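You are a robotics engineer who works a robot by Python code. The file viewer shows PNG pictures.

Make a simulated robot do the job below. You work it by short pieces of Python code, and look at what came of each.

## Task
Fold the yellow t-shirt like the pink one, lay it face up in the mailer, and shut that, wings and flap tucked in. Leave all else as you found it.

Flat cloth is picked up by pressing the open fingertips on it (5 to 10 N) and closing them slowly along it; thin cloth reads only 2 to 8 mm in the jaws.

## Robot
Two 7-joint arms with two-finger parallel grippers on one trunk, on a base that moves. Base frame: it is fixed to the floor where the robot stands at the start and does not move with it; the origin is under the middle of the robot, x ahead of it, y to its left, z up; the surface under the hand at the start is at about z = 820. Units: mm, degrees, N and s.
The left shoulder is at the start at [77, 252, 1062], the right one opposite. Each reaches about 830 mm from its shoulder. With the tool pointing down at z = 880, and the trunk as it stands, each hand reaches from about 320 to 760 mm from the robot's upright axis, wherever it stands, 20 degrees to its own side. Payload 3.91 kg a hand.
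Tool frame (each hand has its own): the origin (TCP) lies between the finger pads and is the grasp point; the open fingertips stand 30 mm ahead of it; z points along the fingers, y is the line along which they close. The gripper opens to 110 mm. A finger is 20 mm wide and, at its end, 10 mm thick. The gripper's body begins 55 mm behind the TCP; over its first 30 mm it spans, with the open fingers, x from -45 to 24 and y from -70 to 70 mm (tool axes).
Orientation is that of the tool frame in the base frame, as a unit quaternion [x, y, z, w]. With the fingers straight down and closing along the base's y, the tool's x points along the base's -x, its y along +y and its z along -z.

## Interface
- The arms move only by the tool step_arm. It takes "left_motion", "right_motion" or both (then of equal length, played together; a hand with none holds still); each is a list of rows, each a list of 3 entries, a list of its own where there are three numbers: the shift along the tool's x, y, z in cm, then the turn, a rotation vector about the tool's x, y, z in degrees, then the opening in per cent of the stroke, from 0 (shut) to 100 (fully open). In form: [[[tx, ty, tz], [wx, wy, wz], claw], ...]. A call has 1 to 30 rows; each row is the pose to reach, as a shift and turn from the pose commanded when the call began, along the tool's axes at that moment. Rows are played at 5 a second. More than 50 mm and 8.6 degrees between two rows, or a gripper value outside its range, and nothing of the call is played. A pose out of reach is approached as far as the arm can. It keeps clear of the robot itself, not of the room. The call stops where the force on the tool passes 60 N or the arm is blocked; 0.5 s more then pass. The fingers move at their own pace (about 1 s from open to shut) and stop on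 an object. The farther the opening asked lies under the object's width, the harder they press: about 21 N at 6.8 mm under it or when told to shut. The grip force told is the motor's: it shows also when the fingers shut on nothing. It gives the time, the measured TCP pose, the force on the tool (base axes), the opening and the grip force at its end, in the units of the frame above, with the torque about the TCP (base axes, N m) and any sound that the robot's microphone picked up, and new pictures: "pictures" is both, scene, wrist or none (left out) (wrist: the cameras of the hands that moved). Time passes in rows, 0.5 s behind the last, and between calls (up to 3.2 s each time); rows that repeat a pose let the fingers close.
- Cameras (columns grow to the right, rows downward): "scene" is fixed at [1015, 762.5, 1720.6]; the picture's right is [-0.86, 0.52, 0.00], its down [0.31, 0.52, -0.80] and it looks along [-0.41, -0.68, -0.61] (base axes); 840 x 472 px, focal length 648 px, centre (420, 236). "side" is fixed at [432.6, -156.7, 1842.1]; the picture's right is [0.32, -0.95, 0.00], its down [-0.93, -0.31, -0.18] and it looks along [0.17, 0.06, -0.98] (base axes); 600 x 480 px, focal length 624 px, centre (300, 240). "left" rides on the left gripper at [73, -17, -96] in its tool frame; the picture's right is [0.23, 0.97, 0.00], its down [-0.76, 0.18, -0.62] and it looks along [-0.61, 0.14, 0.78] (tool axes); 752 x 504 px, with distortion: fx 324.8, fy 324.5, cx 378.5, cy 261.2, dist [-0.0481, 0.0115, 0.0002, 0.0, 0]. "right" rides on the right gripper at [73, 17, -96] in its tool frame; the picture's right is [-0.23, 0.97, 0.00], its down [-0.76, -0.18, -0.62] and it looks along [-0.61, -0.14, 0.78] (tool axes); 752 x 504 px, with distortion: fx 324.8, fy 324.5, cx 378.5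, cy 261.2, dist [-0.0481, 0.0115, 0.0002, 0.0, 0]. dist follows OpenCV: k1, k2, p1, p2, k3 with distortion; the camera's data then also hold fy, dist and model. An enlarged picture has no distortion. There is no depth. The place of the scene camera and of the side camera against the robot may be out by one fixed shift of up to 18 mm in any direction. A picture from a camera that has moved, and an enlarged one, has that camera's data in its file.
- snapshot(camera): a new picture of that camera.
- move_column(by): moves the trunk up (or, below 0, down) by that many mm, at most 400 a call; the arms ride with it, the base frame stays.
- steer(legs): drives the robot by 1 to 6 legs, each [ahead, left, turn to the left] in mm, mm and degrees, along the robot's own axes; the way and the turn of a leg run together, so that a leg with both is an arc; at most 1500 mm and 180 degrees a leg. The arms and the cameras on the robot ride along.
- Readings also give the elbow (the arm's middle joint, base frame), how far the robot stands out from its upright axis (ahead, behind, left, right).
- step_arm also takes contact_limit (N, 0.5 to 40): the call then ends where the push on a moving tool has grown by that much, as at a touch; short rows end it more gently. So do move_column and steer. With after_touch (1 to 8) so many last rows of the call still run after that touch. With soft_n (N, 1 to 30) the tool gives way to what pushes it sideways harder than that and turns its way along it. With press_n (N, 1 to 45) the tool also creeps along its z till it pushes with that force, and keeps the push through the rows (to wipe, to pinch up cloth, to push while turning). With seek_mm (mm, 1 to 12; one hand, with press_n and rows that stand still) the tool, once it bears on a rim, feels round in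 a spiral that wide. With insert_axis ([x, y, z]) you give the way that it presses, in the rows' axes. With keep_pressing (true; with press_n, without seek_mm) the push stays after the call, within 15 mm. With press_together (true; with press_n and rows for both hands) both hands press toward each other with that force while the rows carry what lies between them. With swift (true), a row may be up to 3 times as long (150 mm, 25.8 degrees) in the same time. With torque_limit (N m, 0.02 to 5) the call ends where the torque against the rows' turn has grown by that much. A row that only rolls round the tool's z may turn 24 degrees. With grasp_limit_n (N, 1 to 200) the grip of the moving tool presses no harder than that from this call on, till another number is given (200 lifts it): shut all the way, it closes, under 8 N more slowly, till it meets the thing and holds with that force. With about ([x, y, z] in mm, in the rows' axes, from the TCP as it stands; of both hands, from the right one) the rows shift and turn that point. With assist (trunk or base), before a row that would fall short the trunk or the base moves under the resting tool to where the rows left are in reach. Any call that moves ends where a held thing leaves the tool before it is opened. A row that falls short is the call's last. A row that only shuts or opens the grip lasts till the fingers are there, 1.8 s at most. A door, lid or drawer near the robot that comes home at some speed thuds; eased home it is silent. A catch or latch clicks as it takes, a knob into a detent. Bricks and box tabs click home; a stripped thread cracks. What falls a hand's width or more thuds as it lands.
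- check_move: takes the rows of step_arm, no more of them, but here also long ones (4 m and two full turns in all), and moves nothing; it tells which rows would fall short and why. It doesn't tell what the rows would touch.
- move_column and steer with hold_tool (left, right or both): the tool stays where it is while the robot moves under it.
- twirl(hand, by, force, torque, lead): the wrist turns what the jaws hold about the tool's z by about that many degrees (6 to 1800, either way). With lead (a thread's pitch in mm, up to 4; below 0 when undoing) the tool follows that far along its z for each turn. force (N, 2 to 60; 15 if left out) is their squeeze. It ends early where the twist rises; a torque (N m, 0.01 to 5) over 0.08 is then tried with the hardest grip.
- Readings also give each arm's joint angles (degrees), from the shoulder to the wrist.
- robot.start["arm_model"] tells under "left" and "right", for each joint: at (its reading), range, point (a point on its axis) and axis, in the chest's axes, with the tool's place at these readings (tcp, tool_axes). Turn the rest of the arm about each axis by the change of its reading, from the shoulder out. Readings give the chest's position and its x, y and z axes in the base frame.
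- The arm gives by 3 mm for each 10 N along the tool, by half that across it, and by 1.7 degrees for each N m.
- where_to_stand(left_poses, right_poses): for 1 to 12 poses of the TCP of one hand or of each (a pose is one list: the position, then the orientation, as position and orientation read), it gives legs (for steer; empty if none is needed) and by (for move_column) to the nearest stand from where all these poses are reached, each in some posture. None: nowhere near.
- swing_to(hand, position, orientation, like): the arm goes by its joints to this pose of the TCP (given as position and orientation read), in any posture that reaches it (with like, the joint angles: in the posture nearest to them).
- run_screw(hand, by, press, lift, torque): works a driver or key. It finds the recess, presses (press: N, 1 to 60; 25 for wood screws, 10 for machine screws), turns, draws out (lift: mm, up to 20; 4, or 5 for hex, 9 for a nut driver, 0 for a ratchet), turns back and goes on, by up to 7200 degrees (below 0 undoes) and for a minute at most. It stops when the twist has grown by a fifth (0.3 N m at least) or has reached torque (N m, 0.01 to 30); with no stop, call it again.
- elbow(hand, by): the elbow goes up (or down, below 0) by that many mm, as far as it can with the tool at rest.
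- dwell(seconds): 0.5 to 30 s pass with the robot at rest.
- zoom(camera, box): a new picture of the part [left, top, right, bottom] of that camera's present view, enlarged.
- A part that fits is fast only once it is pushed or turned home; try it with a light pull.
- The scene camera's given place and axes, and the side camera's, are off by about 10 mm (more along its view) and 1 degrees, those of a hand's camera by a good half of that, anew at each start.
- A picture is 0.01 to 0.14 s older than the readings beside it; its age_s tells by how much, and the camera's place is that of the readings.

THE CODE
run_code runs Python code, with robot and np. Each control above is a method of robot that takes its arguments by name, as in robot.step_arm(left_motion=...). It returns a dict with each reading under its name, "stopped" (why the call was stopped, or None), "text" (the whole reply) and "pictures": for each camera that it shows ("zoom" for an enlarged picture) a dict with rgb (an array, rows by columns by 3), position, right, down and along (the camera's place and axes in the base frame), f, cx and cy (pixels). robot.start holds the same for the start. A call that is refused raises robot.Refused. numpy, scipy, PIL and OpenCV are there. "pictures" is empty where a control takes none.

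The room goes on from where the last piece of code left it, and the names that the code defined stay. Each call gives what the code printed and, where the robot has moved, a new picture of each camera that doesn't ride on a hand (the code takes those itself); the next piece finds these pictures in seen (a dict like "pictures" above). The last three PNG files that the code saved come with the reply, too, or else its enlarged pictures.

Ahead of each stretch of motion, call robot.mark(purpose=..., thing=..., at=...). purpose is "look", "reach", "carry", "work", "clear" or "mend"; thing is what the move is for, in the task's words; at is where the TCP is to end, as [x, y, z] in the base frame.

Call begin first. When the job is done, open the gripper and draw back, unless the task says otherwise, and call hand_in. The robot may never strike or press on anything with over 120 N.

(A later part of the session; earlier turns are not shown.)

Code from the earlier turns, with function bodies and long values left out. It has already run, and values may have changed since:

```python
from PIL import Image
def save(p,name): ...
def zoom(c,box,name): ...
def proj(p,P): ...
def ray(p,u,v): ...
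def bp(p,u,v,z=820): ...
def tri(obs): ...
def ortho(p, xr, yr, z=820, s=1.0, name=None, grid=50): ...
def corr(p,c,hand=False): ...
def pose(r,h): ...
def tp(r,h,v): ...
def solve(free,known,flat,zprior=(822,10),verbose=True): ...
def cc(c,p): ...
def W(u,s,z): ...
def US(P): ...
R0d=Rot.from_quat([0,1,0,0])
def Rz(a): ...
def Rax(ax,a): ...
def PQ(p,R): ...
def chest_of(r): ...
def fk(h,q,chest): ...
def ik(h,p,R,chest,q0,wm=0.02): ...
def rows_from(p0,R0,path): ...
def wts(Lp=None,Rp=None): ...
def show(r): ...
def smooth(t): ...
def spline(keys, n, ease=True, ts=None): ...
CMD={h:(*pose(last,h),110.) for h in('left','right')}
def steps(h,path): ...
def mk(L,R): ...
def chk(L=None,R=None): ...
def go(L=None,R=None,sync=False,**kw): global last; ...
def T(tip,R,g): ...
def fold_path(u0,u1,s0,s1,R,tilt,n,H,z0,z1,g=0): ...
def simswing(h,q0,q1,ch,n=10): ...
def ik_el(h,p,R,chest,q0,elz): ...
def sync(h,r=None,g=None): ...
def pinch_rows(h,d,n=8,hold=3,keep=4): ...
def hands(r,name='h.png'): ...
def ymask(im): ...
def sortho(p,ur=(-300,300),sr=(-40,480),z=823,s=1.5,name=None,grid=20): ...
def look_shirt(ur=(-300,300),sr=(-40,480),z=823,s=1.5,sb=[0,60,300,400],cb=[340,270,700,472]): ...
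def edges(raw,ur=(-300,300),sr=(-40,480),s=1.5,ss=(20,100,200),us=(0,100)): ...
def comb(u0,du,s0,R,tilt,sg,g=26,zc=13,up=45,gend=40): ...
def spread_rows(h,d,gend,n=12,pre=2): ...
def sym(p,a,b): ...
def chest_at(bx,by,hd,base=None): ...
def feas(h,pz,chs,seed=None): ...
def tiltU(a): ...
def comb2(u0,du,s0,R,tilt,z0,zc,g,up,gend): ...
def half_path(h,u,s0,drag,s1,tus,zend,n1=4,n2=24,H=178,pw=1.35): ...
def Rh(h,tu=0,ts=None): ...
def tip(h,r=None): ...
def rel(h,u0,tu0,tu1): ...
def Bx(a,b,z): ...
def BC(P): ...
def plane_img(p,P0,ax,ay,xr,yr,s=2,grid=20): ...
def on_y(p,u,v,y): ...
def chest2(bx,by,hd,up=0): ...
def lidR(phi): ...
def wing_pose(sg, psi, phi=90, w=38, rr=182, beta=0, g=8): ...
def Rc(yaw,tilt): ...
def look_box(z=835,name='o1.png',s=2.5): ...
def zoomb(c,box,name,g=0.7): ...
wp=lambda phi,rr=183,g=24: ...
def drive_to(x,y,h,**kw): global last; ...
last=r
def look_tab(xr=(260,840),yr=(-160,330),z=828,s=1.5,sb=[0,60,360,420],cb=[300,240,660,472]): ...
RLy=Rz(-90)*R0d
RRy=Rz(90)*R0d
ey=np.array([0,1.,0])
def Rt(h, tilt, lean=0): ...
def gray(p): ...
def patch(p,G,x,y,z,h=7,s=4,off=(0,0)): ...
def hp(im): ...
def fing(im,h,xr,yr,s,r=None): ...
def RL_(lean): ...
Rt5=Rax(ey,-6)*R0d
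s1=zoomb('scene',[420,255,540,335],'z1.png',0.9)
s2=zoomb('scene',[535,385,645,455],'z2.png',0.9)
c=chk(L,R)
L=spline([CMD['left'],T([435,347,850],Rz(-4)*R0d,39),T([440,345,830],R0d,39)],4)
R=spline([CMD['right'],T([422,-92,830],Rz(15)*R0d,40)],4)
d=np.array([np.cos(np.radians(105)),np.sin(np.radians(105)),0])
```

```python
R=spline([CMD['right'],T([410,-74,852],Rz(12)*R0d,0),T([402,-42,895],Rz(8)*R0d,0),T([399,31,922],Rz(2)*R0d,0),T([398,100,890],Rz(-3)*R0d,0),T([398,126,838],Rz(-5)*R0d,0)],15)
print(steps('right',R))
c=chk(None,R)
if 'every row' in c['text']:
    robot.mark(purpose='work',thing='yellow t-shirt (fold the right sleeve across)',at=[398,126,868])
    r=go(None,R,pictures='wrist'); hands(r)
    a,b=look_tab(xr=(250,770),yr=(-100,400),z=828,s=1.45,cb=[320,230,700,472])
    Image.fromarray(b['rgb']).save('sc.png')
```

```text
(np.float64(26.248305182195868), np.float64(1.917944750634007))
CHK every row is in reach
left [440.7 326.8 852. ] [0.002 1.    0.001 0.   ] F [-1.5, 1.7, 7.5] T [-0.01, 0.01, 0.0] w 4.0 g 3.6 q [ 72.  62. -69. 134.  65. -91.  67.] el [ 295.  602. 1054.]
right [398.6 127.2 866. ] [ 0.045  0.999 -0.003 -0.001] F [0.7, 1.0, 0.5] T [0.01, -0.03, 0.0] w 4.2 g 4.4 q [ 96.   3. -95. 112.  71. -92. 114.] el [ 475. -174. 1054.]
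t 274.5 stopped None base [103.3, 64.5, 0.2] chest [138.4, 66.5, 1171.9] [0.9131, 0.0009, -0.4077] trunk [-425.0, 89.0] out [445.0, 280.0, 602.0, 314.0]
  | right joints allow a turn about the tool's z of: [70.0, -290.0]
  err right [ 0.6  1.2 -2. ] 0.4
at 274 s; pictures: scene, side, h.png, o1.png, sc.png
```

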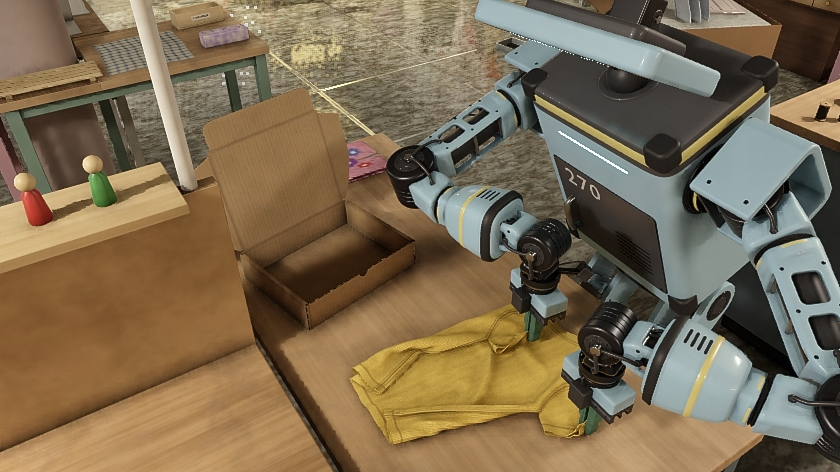

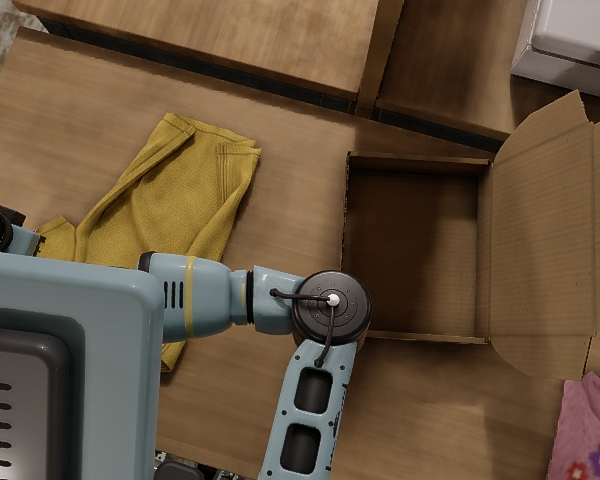

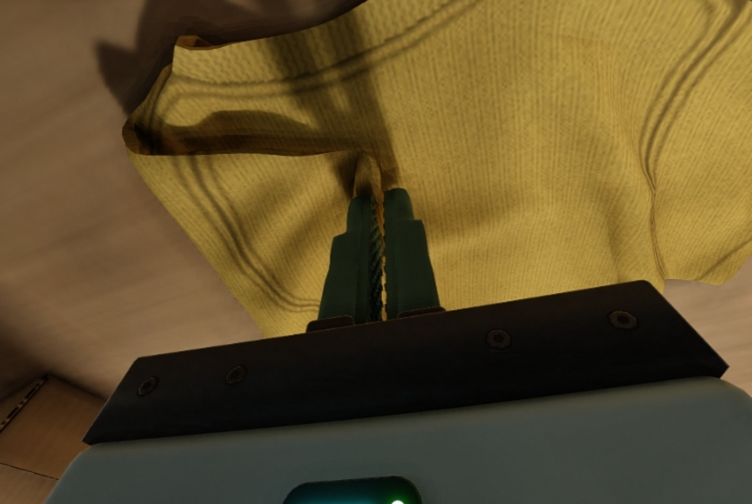

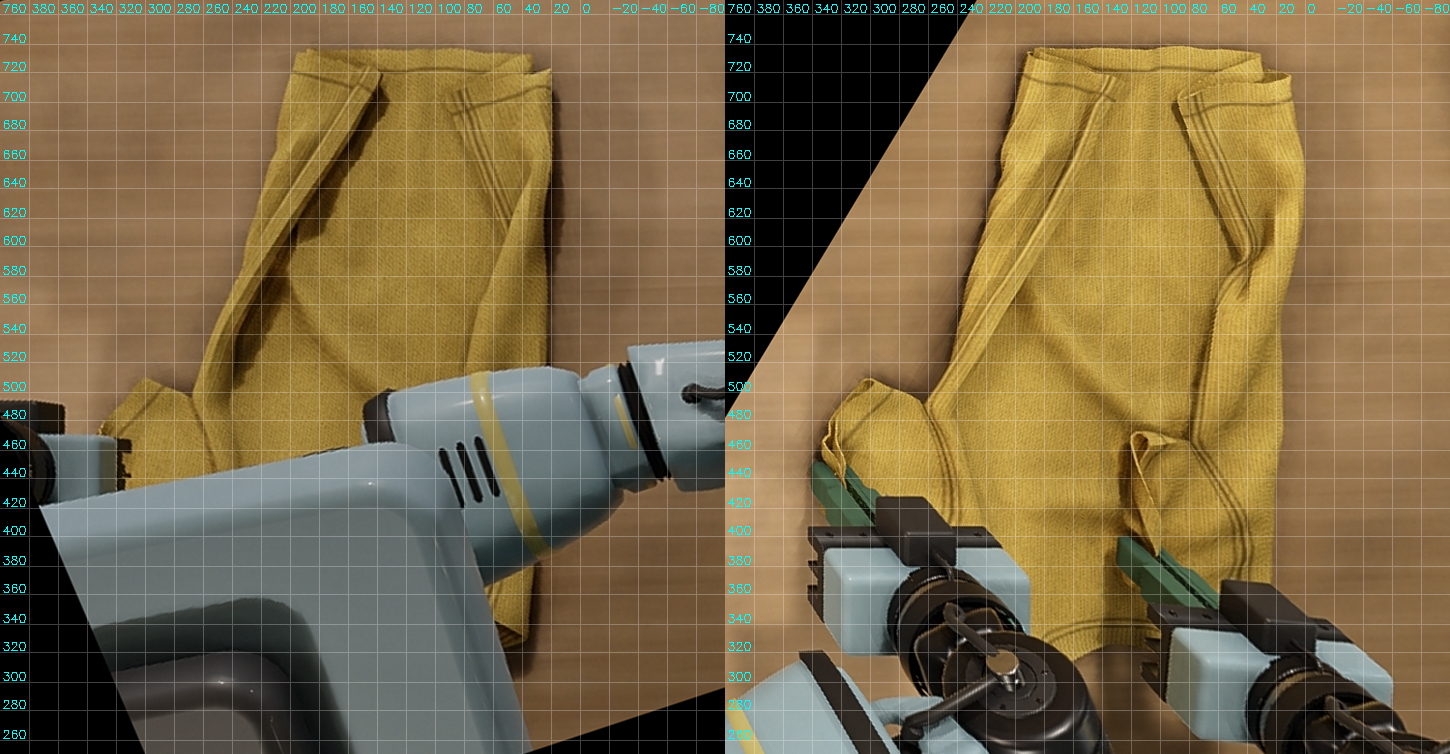

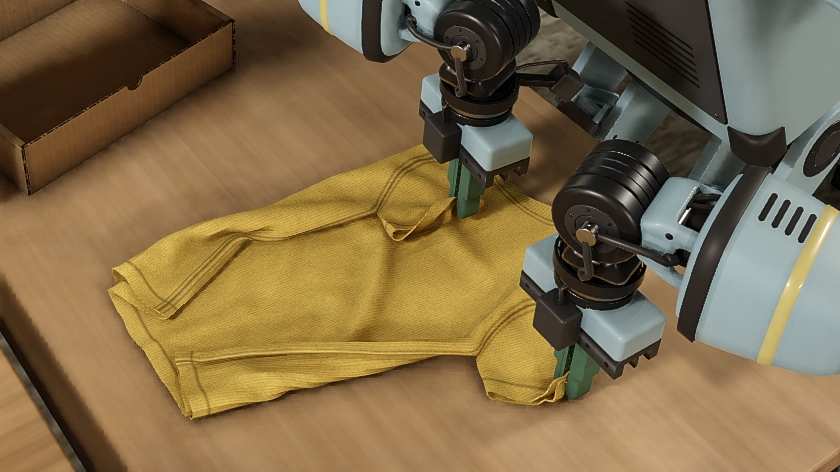

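```python
Rq=Rz(-5)*R0d; d=Rq.apply([0,1,0]); t0=np.array([398,128,830.])
R=[T(t0+[0,-1,4],Rq,0),T(t0,Rq,0)]+[T(t0+d*(g-4)/2,Rq,g) for g in (10,17,23,26)]
R+=[T(t0+d*(11+k)+[0,0,z],Rq,26) for k,z in((8,0),(16,0),(24,1),(30,5),(31,20))]
R+=spline([R[-1],T([410,150,880],Rq,28),T([500,60,905],R0d,32),T([620,-20,900],R0d,34)],12)
R+=[R[-1]]*7
L=[CMD['left']]*12+spline([CMD['left'],T([428,330,852],R0d,0),T([416,295,905],Rz(2)*R0d,0),T([410,207,942],Rz(3)*R0d,0),T([408,120,905],Rz(5)*R0d,0),T([407,90,842],Rz(6)*R0d,0)],18)
print(len(L),len(R),steps('left',L),steps('right',R))
print([int(l[0][1]-q[0][1]) for l,q in zip(L,R)],[int(q[0][0]-l[0][0]) for l,q in zip(L,R)])
c=chk(L,R)
if 'every row' in c['text']:
    robot.mark(purpose='work',thing='yellow t-shirt (fold the left sleeve across)',at=[407,90,872])
    r=go(L,R,pictures='wrist'); hands(r)
    a,b=look_tab(xr=(250,770),yr=(-60,300),z=830,s=1.8,cb=[320,260,660,472])
    Image.fromarray(b['rgb']).save('sc.png')
```

```text
30 30 (np.float64(26.3335282166387), np.float64(0.6563073986960389)) (np.float64(34.736107593168796), np.float64(1.241595103478836))
[199, 198, 195, 192, 189, 187, 179, 171, 163, 157, 156, 165, 179, 196, 216, 231, 239, 242, 241, 234, 222, 210, 193, 169, 149, 135, 125, 118, 113, 110] [-42, -42, -42, -42, -41, -41, -40, -40, -39, -39, -38, -36, -25, -8, 14, 43, 73, 100, 127, 153, 176, 195, 210, 211, 211, 212, 212, 212, 212, 213]
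CHK every row is in reach
left [406.5  90.2 872.8] [-0.051  0.999  0.002 -0.003] F [0.2, 0.3, 0.3] T [0.02, 0.02, -0.03] w 3.9 g 3.4 q [ 95.  18. -93. 124.  71. -93. 112.] el [ 464.  393. 1056.]
right [619.7 -19.7 928.7] [ 0.003  1.    -0.002 -0.002] F [0.9, -0.7, -0.3] T [0.02, 0.01, 0.01] w 33.5 g 0.1 q [105.  23. -85.  90.  82. -92.  67.] el [ 473. -289. 1117.]
t 280.9 stopped None base [103.3, 64.5, 0.2] chest [138.9, 66.6, 1171.5] [0.9127, 0.0008, -0.4086] trunk [-425.0, 89.0] out [569.0, 280.0, 388.0, 422.0]
  | left joints allow a turn about the tool's z of: [290.0, -70.0] / right joints allow a turn about the tool's z of: [110.0, -240.0]
  err left [-0.5  0.2  0.8] 0.4
  err right [-0.3  0.3 -1.3] 0.5
at 281 s; pictures: scene, side, h.png, o1.png, sc.png
```

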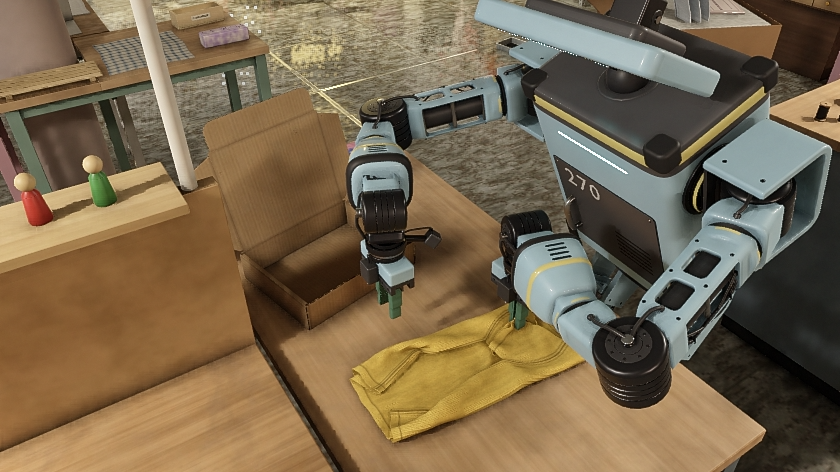

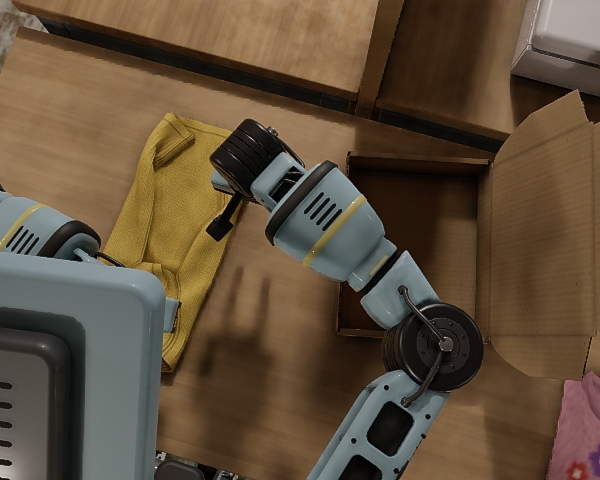

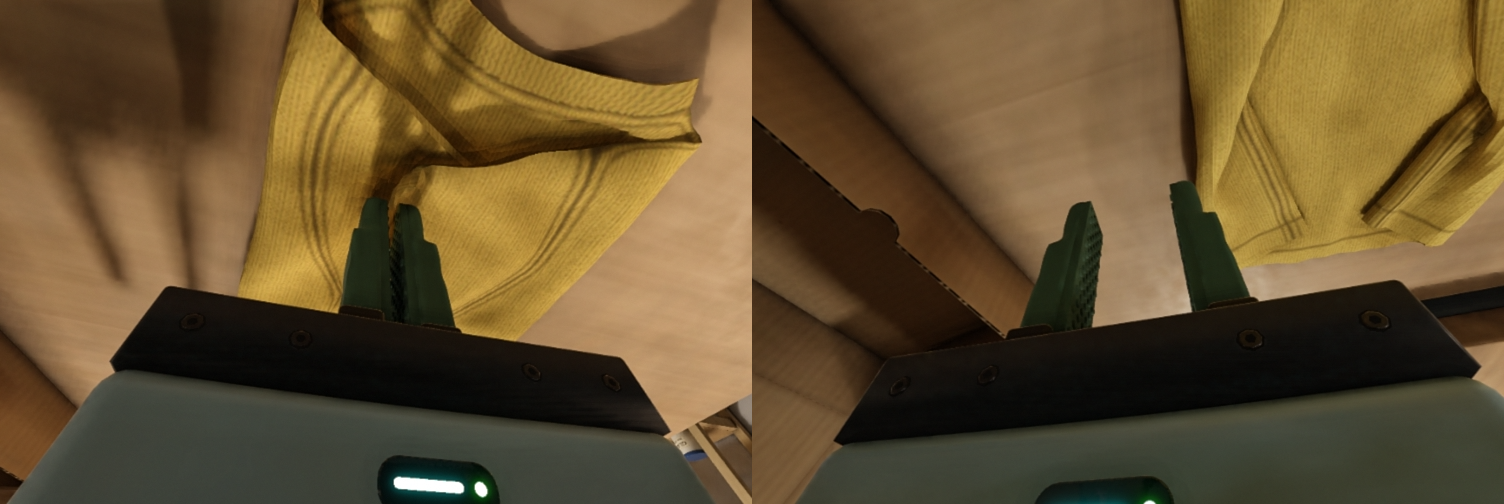

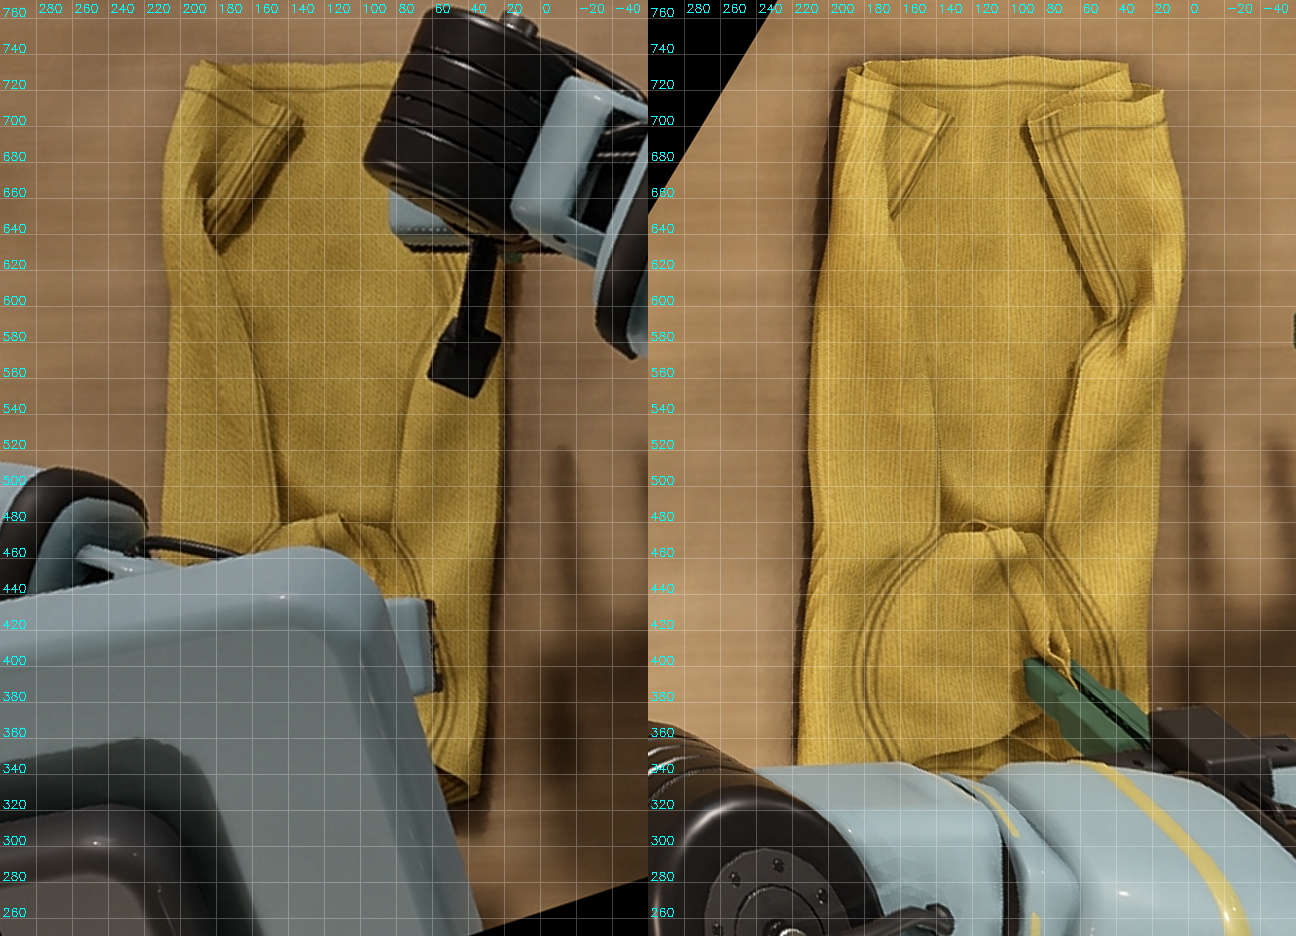

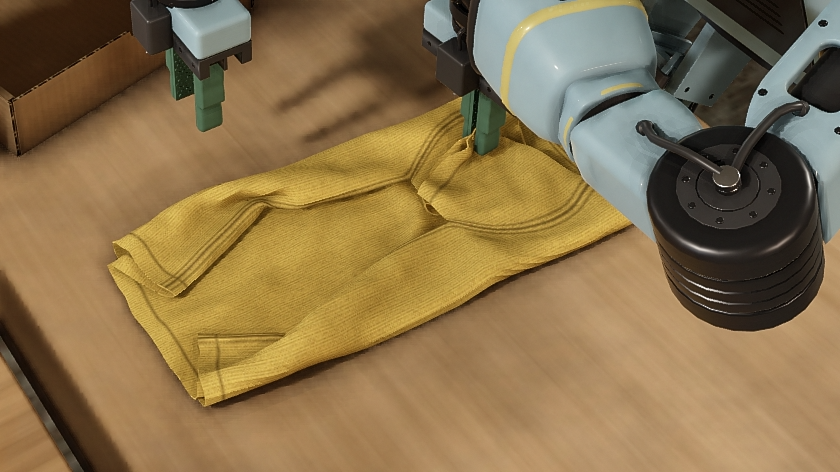

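```python
RLq=Rz(6)*R0d; RRq=Rax(ey,-16)*R0d
L=spline([CMD['left'],T([406,80,843],RLq,0),T([406,76,836],RLq,0)],9)
R=spline([CMD['right'],T([672,70,885],Rax(ey,-12)*R0d,60),T([694,112,848],RRq,70)],9)
print(steps('left',L),steps('right',R))
c=chk(L+[L[-1]]*2,R+[T([694,112,826],RRq,70),T([722,112,826],RRq,70)])
if 'every row' in c['text']:
    robot.mark(purpose='work',thing='yellow t-shirt (straighten the side flaps)',at=[686,112,877])
    r=go(L,R,pictures='wrist'); hands(r)
    pr=cc('right',r['pictures']['right']); pl=cc('left',r['pictures']['left'])
    i2=fing(ortho(pr,(580,760),(0,230),830,3.2,grid=20),'right',(580,760),(0,230),3.2)
    i1=ortho(pl,(280,460),(0,240),832,3.2,grid=20)
    Image.fromarray(np.hstack([i1,i2])).save('o2.png')
```

```text
(np.float64(2.363589858948048), np.float64(0.0)) (np.float64(21.42661832530125), np.float64(2.6347190161065868))
CHK every row is in reach
left [405.8  76.9 864.2] [-0.051  0.999  0.002 -0.003] F [-0.5, 0.6, -0.2] T [-0.02, 0.0, 0.0] w 3.9 g 3.5 q [ 94.  16. -93. 122.  70. -93. 112.] el [ 466.  380. 1051.]
right [685.8 111.5 874.5] [ 0.001  0.99  -0.001  0.14 ] F [0.3, -0.3, 0.3] T [-0.02, -0.04, 0.0] w 69.6 g 0.0 q [102.  -0. -91.  65.  65. -78.  69.] el [ 483. -153. 1095.]
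t 283.5 stopped None base [103.3, 64.5, 0.2] chest [138.9, 66.8, 1171.4] [0.9126, 0.0008, -0.4089] trunk [-425.0, 89.0] out [612.0, 280.0, 374.0, 307.0]
  | left joints allow a turn about the tool's z of: [290.0, -70.0] / right joints allow a turn about the tool's z of: [130.0, -240.0]
  err left [-0.2  0.9 -1.8] 0.4
  err right [ 0.1 -0.5 -2.3] 0.2
at 283 s; pictures: scene, side, h.png, o2.png
```

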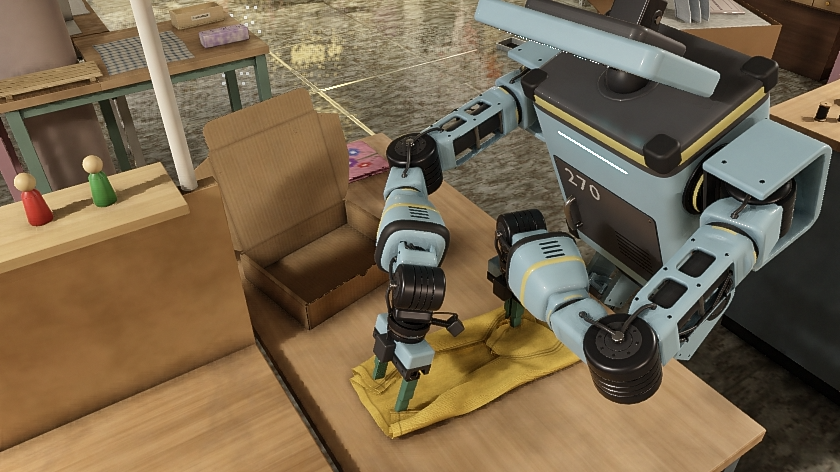

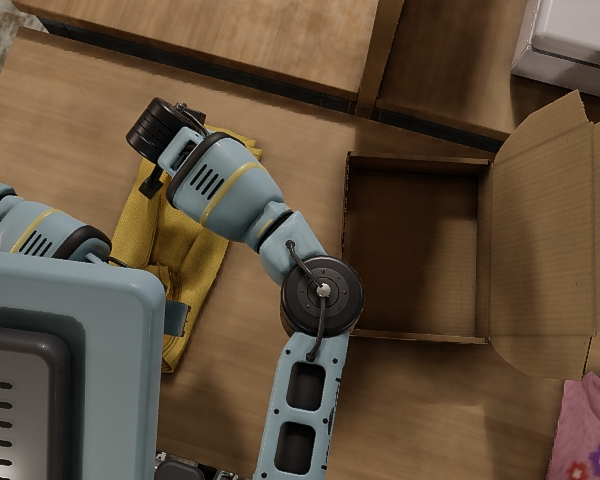

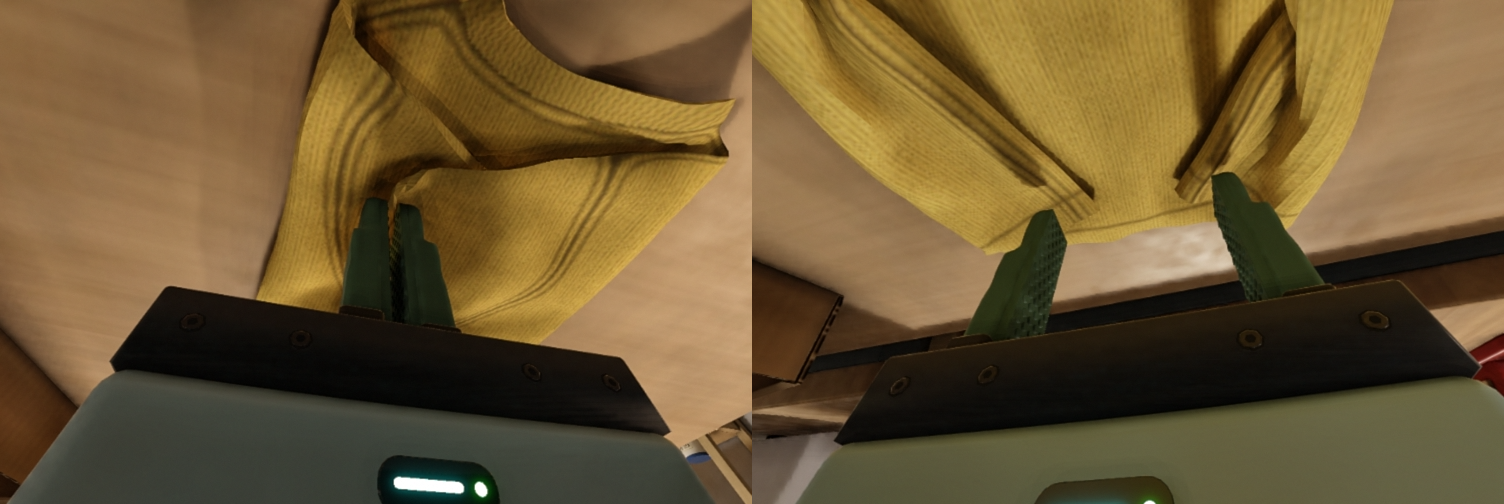

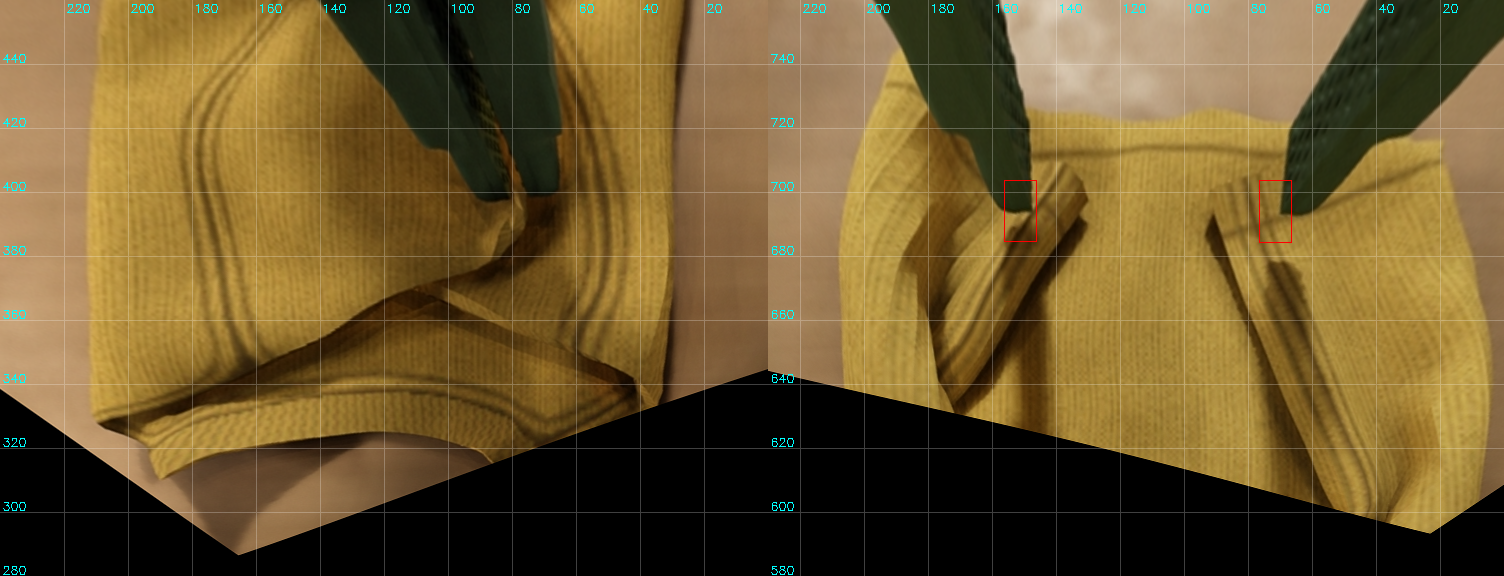

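```python
robot.mark(purpose='work',thing='yellow t-shirt (pin it and stroke the flaps straight)',at=[716,112,858])
r=go([CMD['left']]*4,None,press_n=9,keep_pressing=True,sync=True)
R=[T([696,112,840],RRq,70),T([697,112,833],RRq,70)]+[T([697,112,831],RRq,70)]*2+[T([697+4.5*i,112,831],RRq,70) for i in range(1,7)]
r=go(None,R,press_n=3,sync=True,pictures='wrist'); sync('right')
pr=cc('right',r['pictures']['right'])
zs=zoomb('scene',[335,290,595,450],'z1.png',0.9)
Image.fromarray(pr['rgb']).save('h.png')
```

```text
left [405.   76.2 855.1] [-0.052  0.999  0.001 -0.002] F [1.5, -0.5, 7.5] T [0.05, -0.01, -0.01] w 3.9 g 3.4 q [ 93.  16. -94. 121.  68. -92. 112.] el [ 463.  378. 1046.]
right [685.3 112.3 874.8] [ 0.001  0.99  -0.001  0.14 ] F [-0.4, -0.1, 0.1] T [0.0, -0.01, 0.0] w 69.6 g 0.0 q [102.   0. -91.  66.  64. -78.  69.] el [ 480. -156. 1094.]
t 284.6 stopped None base [103.3, 64.5, 0.2] chest [138.7, 66.6, 1171.5] [0.9128, 0.0008, -0.4085] trunk [-425.0, 89.0] out [612.0, 280.0, 375.0, 307.0]
  | left joints allow a turn about the tool's z of: [290.0, -70.0]
  err left [ -1.    0.2 -10.9] 0.3
left [405.3  76.1 855.1] [-0.052  0.999  0.002 -0.002] F [0.3, 1.3, 8.7] T [0.05, 0.03, -0.03] w 3.9 g 3.3 q [ 94.  16. -94. 121.  68. -92. 112.] el [ 463.  378. 1046.]
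right [714.9 112.2 857.9] [ 0.001  0.99  -0.001  0.139] F [-1.2, 0.7, 0.3] T [0.01, 0.03, 0.01] w 69.6 g 0.0 q [100.  -4. -90.  53.  64. -75.  61.] el [ 477. -129. 1083.]
t 287.0 stopped None base [103.3, 64.5, 0.2] chest [138.5, 66.7, 1171.4] [0.9128, 0.0008, -0.4085] trunk [-425.0, 89.0] out [642.0, 280.0, 374.0, 311.0]
  | right joints allow a turn about the tool's z of: [130.0, -230.0]
  err right [-0.8  0.2 -1.9] 0.2
at 287 s; pictures: scene, side, z1.png, h.png
```

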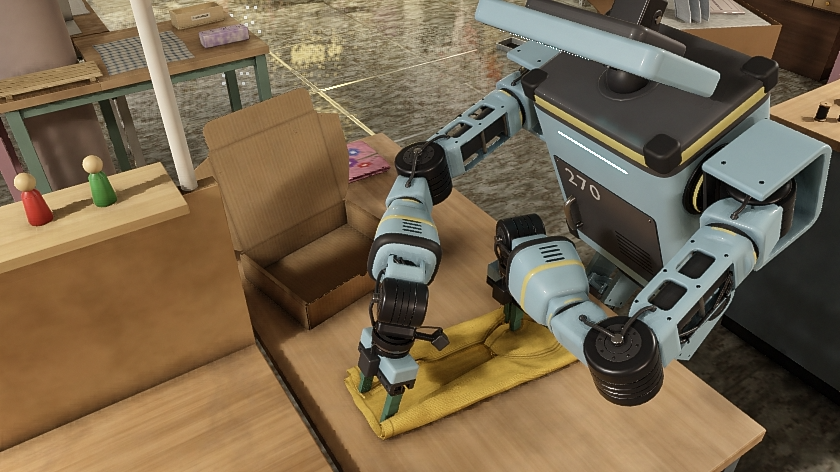

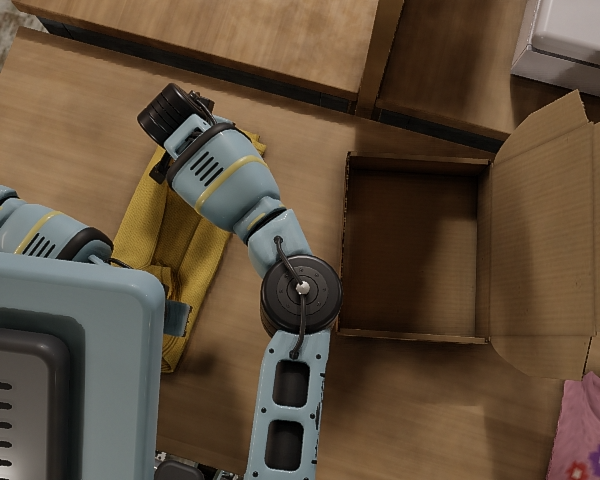

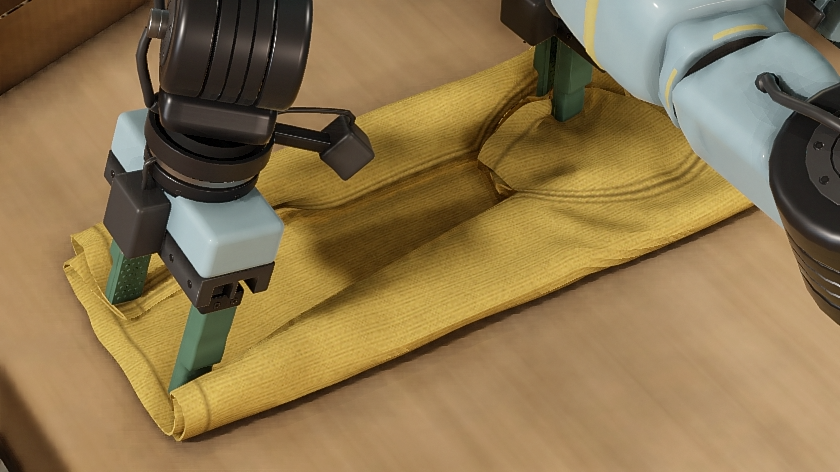

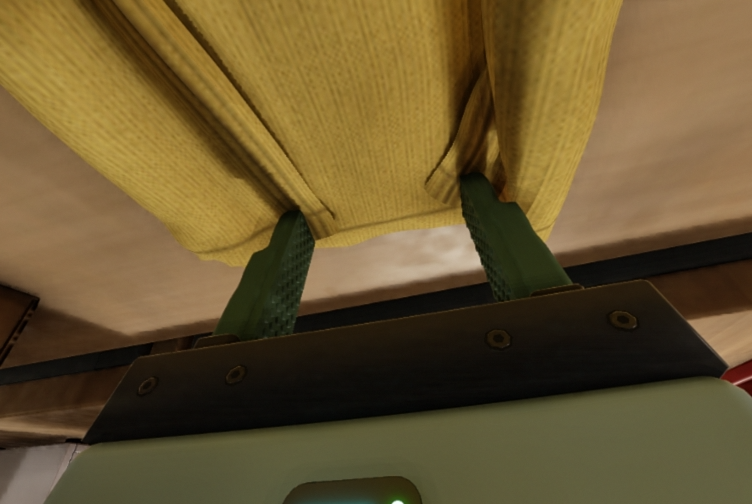

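```python
a=cc('side',robot.zoom(camera='side',box=[80,80,300,300])['pictures']['zoom'])
Image.fromarray(np.hstack([ortho(a,(440,790),(-10,240),830,2.2,grid=20),ortho(zs,(440,790),(-10,240),830,2.2,grid=20),ortho(pr,(440,790),(-10,240),830,2.2,grid=20)])).save('o1.png')
z2=zoomb('scene',[365,395,445,445],'z1.png',0.9)
z3=zoomb('right',[380,0,660,260],'z2.png',0.9)
```

```text
at 287 s; pictures: o1.png, z1.png, z2.png
```

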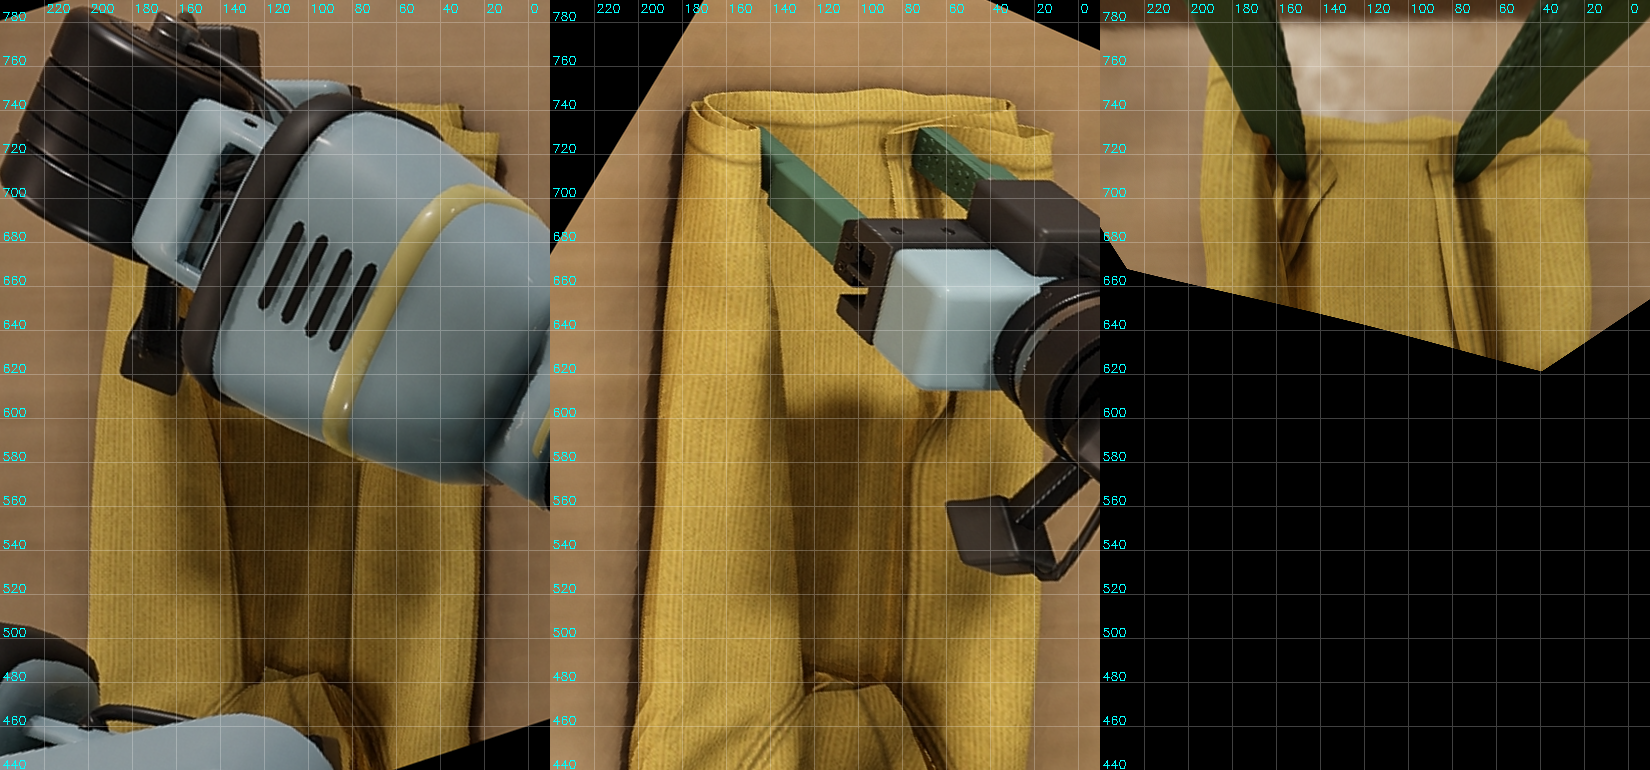

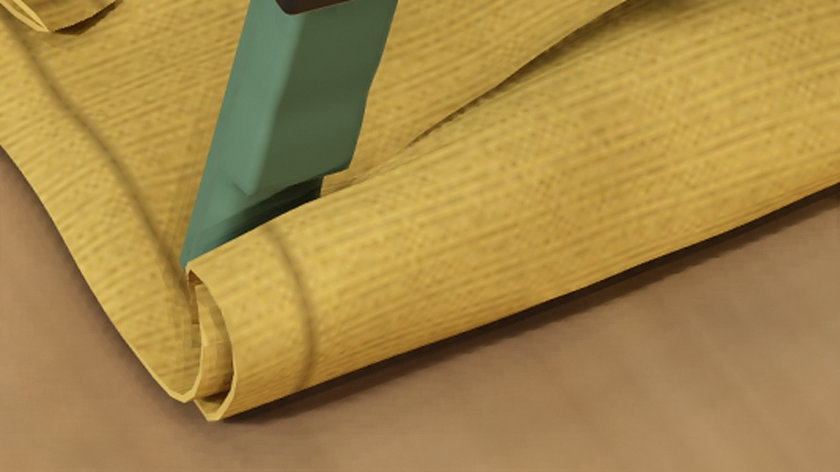

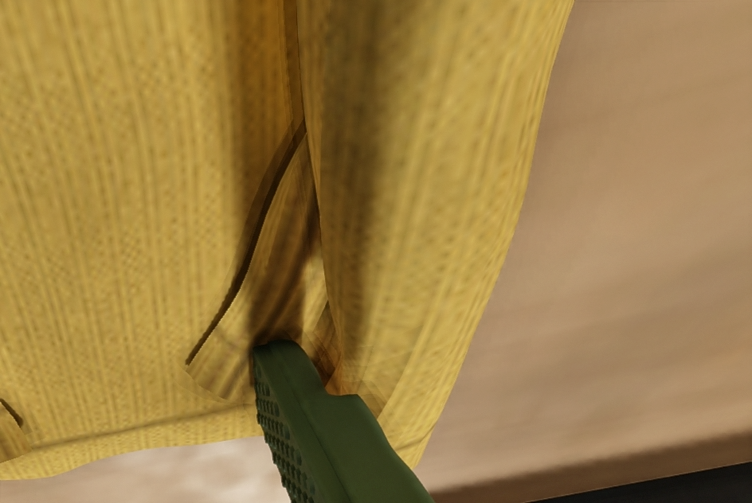

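```python
print(RLy.apply(np.eye(3)).round(2),RRy.apply(np.eye(3)).round(2))
for xl in (328,340):
    L=[T([400,150,880],Rz(-40)*R0d,40),T([xl,197,850],RLy,40),T([xl,197,824],RLy,40)]
    R=[T([600,40,900],Rz(40)*R0d,40),T([xl,52,850],RRy,40),T([xl,52,824],RRy,40)]
    chk(L,R)
```

```text
[[-0.  1.  0.]
 [ 1.  0.  0.]
 [ 0.  0. -1.]] [[-0. -1.  0.]
 [-1.  0.  0.]
 [ 0.  0. -1.]]
CHK left hand would fall short: row 2, 3 (row 2: joint 4 at its end (1 is at the shoulder); short by 32.0 mm and 16.0 degrees; the last pose is in reach with the trunk moved by 50.0 mm; with assist the robot looks for a place from which the rows are in reach)
CHK left hand would fall short: row 2, 3 (row 2: joint 4 at its end (1 is at the shoulder); short by 20.0 mm and 11.0 degrees; the last pose is in reach with the trunk moved by 50.0 mm; with assist the robot looks for a place from which the rows are in reach)
at 287 s; pictures: scene, side
```

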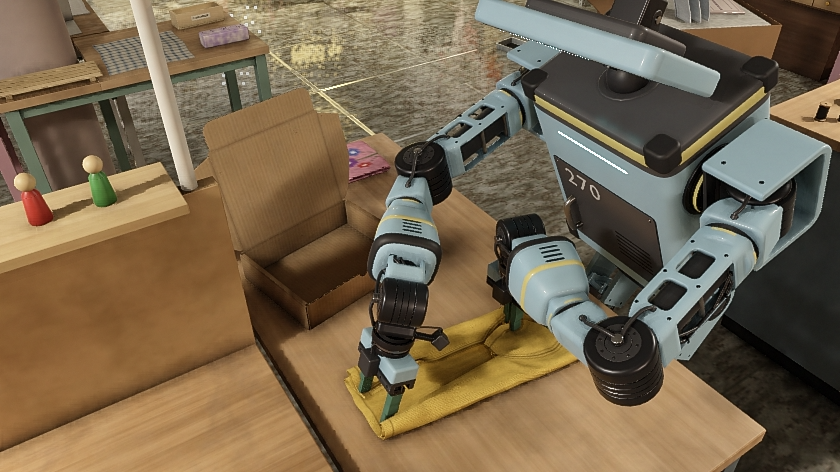

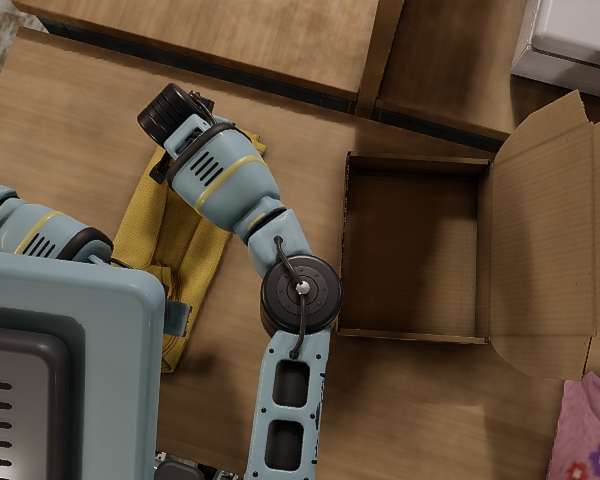

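```python
d=-RLq.apply([0,1,0]); t0=tp(last,'left',[0,0,30]); t0[2]=833
CMD['left']=(CMD['left'][0]-[0,0,2.5],RLq,0)
L=[T(t0-[0,0,3],RLq,0)]+[T(t0+d*(g-4)/2,RLq,g) for g in (9,14,16)]
L+=[T(t0+d*(6+k)+[0,0,z],RLq,16) for k,z in((8,0),(16,1),(23,2),(28,8),(28,24))]
L+=spline([L[-1],T([412,60,885],Rz(-4)*R0d,24),T([410,130,895],Rz(-36)*R0d,36)],7)
t1=tp(last,'right',[0,0,30])
R=spline([CMD['right'],T(t1+[-2,-3,22],RRq,70),T(t1+[-14,-25,50],RRq,60)],7); R+=[R[-1]]*9
print(steps('left',L),steps('right',R))
c=chk(L,R)
if 'every row' in c['text']:
    robot.mark(purpose='clear',thing='yellow t-shirt',at=[410,130,925])
    r=go(L,R,pictures='wrist'); hands(r)
    a,b=look_tab(xr=(270,790),yr=(-40,270),z=830,s=1.8,cb=[320,270,640,472])
    Image.fromarray(b['rgb']).save('sc.png')
```

```text
(np.float64(17.354241979239816), np.float64(7.469387755102043)) (np.float64(10.288049169090089), np.float64(0.06245618471502892))
CHK every row is in reach
left [410.  130.7 924.8] [ 0.311  0.95  -0.001 -0.006] F [0.4, -0.8, -0.1] T [0.04, 0.0, 0.03] w 35.6 g 0.0 q [102.  25. -88. 131.  80. -94.  69.] el [ 464.  433. 1095.]
right [701.8  85.8 907. ] [-0.002  0.991  0.001  0.137] F [0.0, -0.5, 1.3] T [0.03, 0.0, 0.01] w 59.4 g 0.1 q [104.   4. -87.  67.  66. -81.  65.] el [ 484. -174. 1104.]
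t 291.0 stopped None base [103.3, 64.5, 0.2] chest [139.0, 67.2, 1170.4] [0.9126, 0.0008, -0.4089] trunk [-425.0, 89.0] out [629.0, 280.0, 427.0, 316.0]
  | left joints allow a turn about the tool's z of: [240.0, -100.0] / right joints allow a turn about the tool's z of: [140.0, -240.0]
  err left [ 0.   0.7 -0.2] 0.7
  err right [ 0.9 -1.3 -0.9] 0.4
at 291 s; pictures: scene, side, h.png, o1.png, sc.png
```

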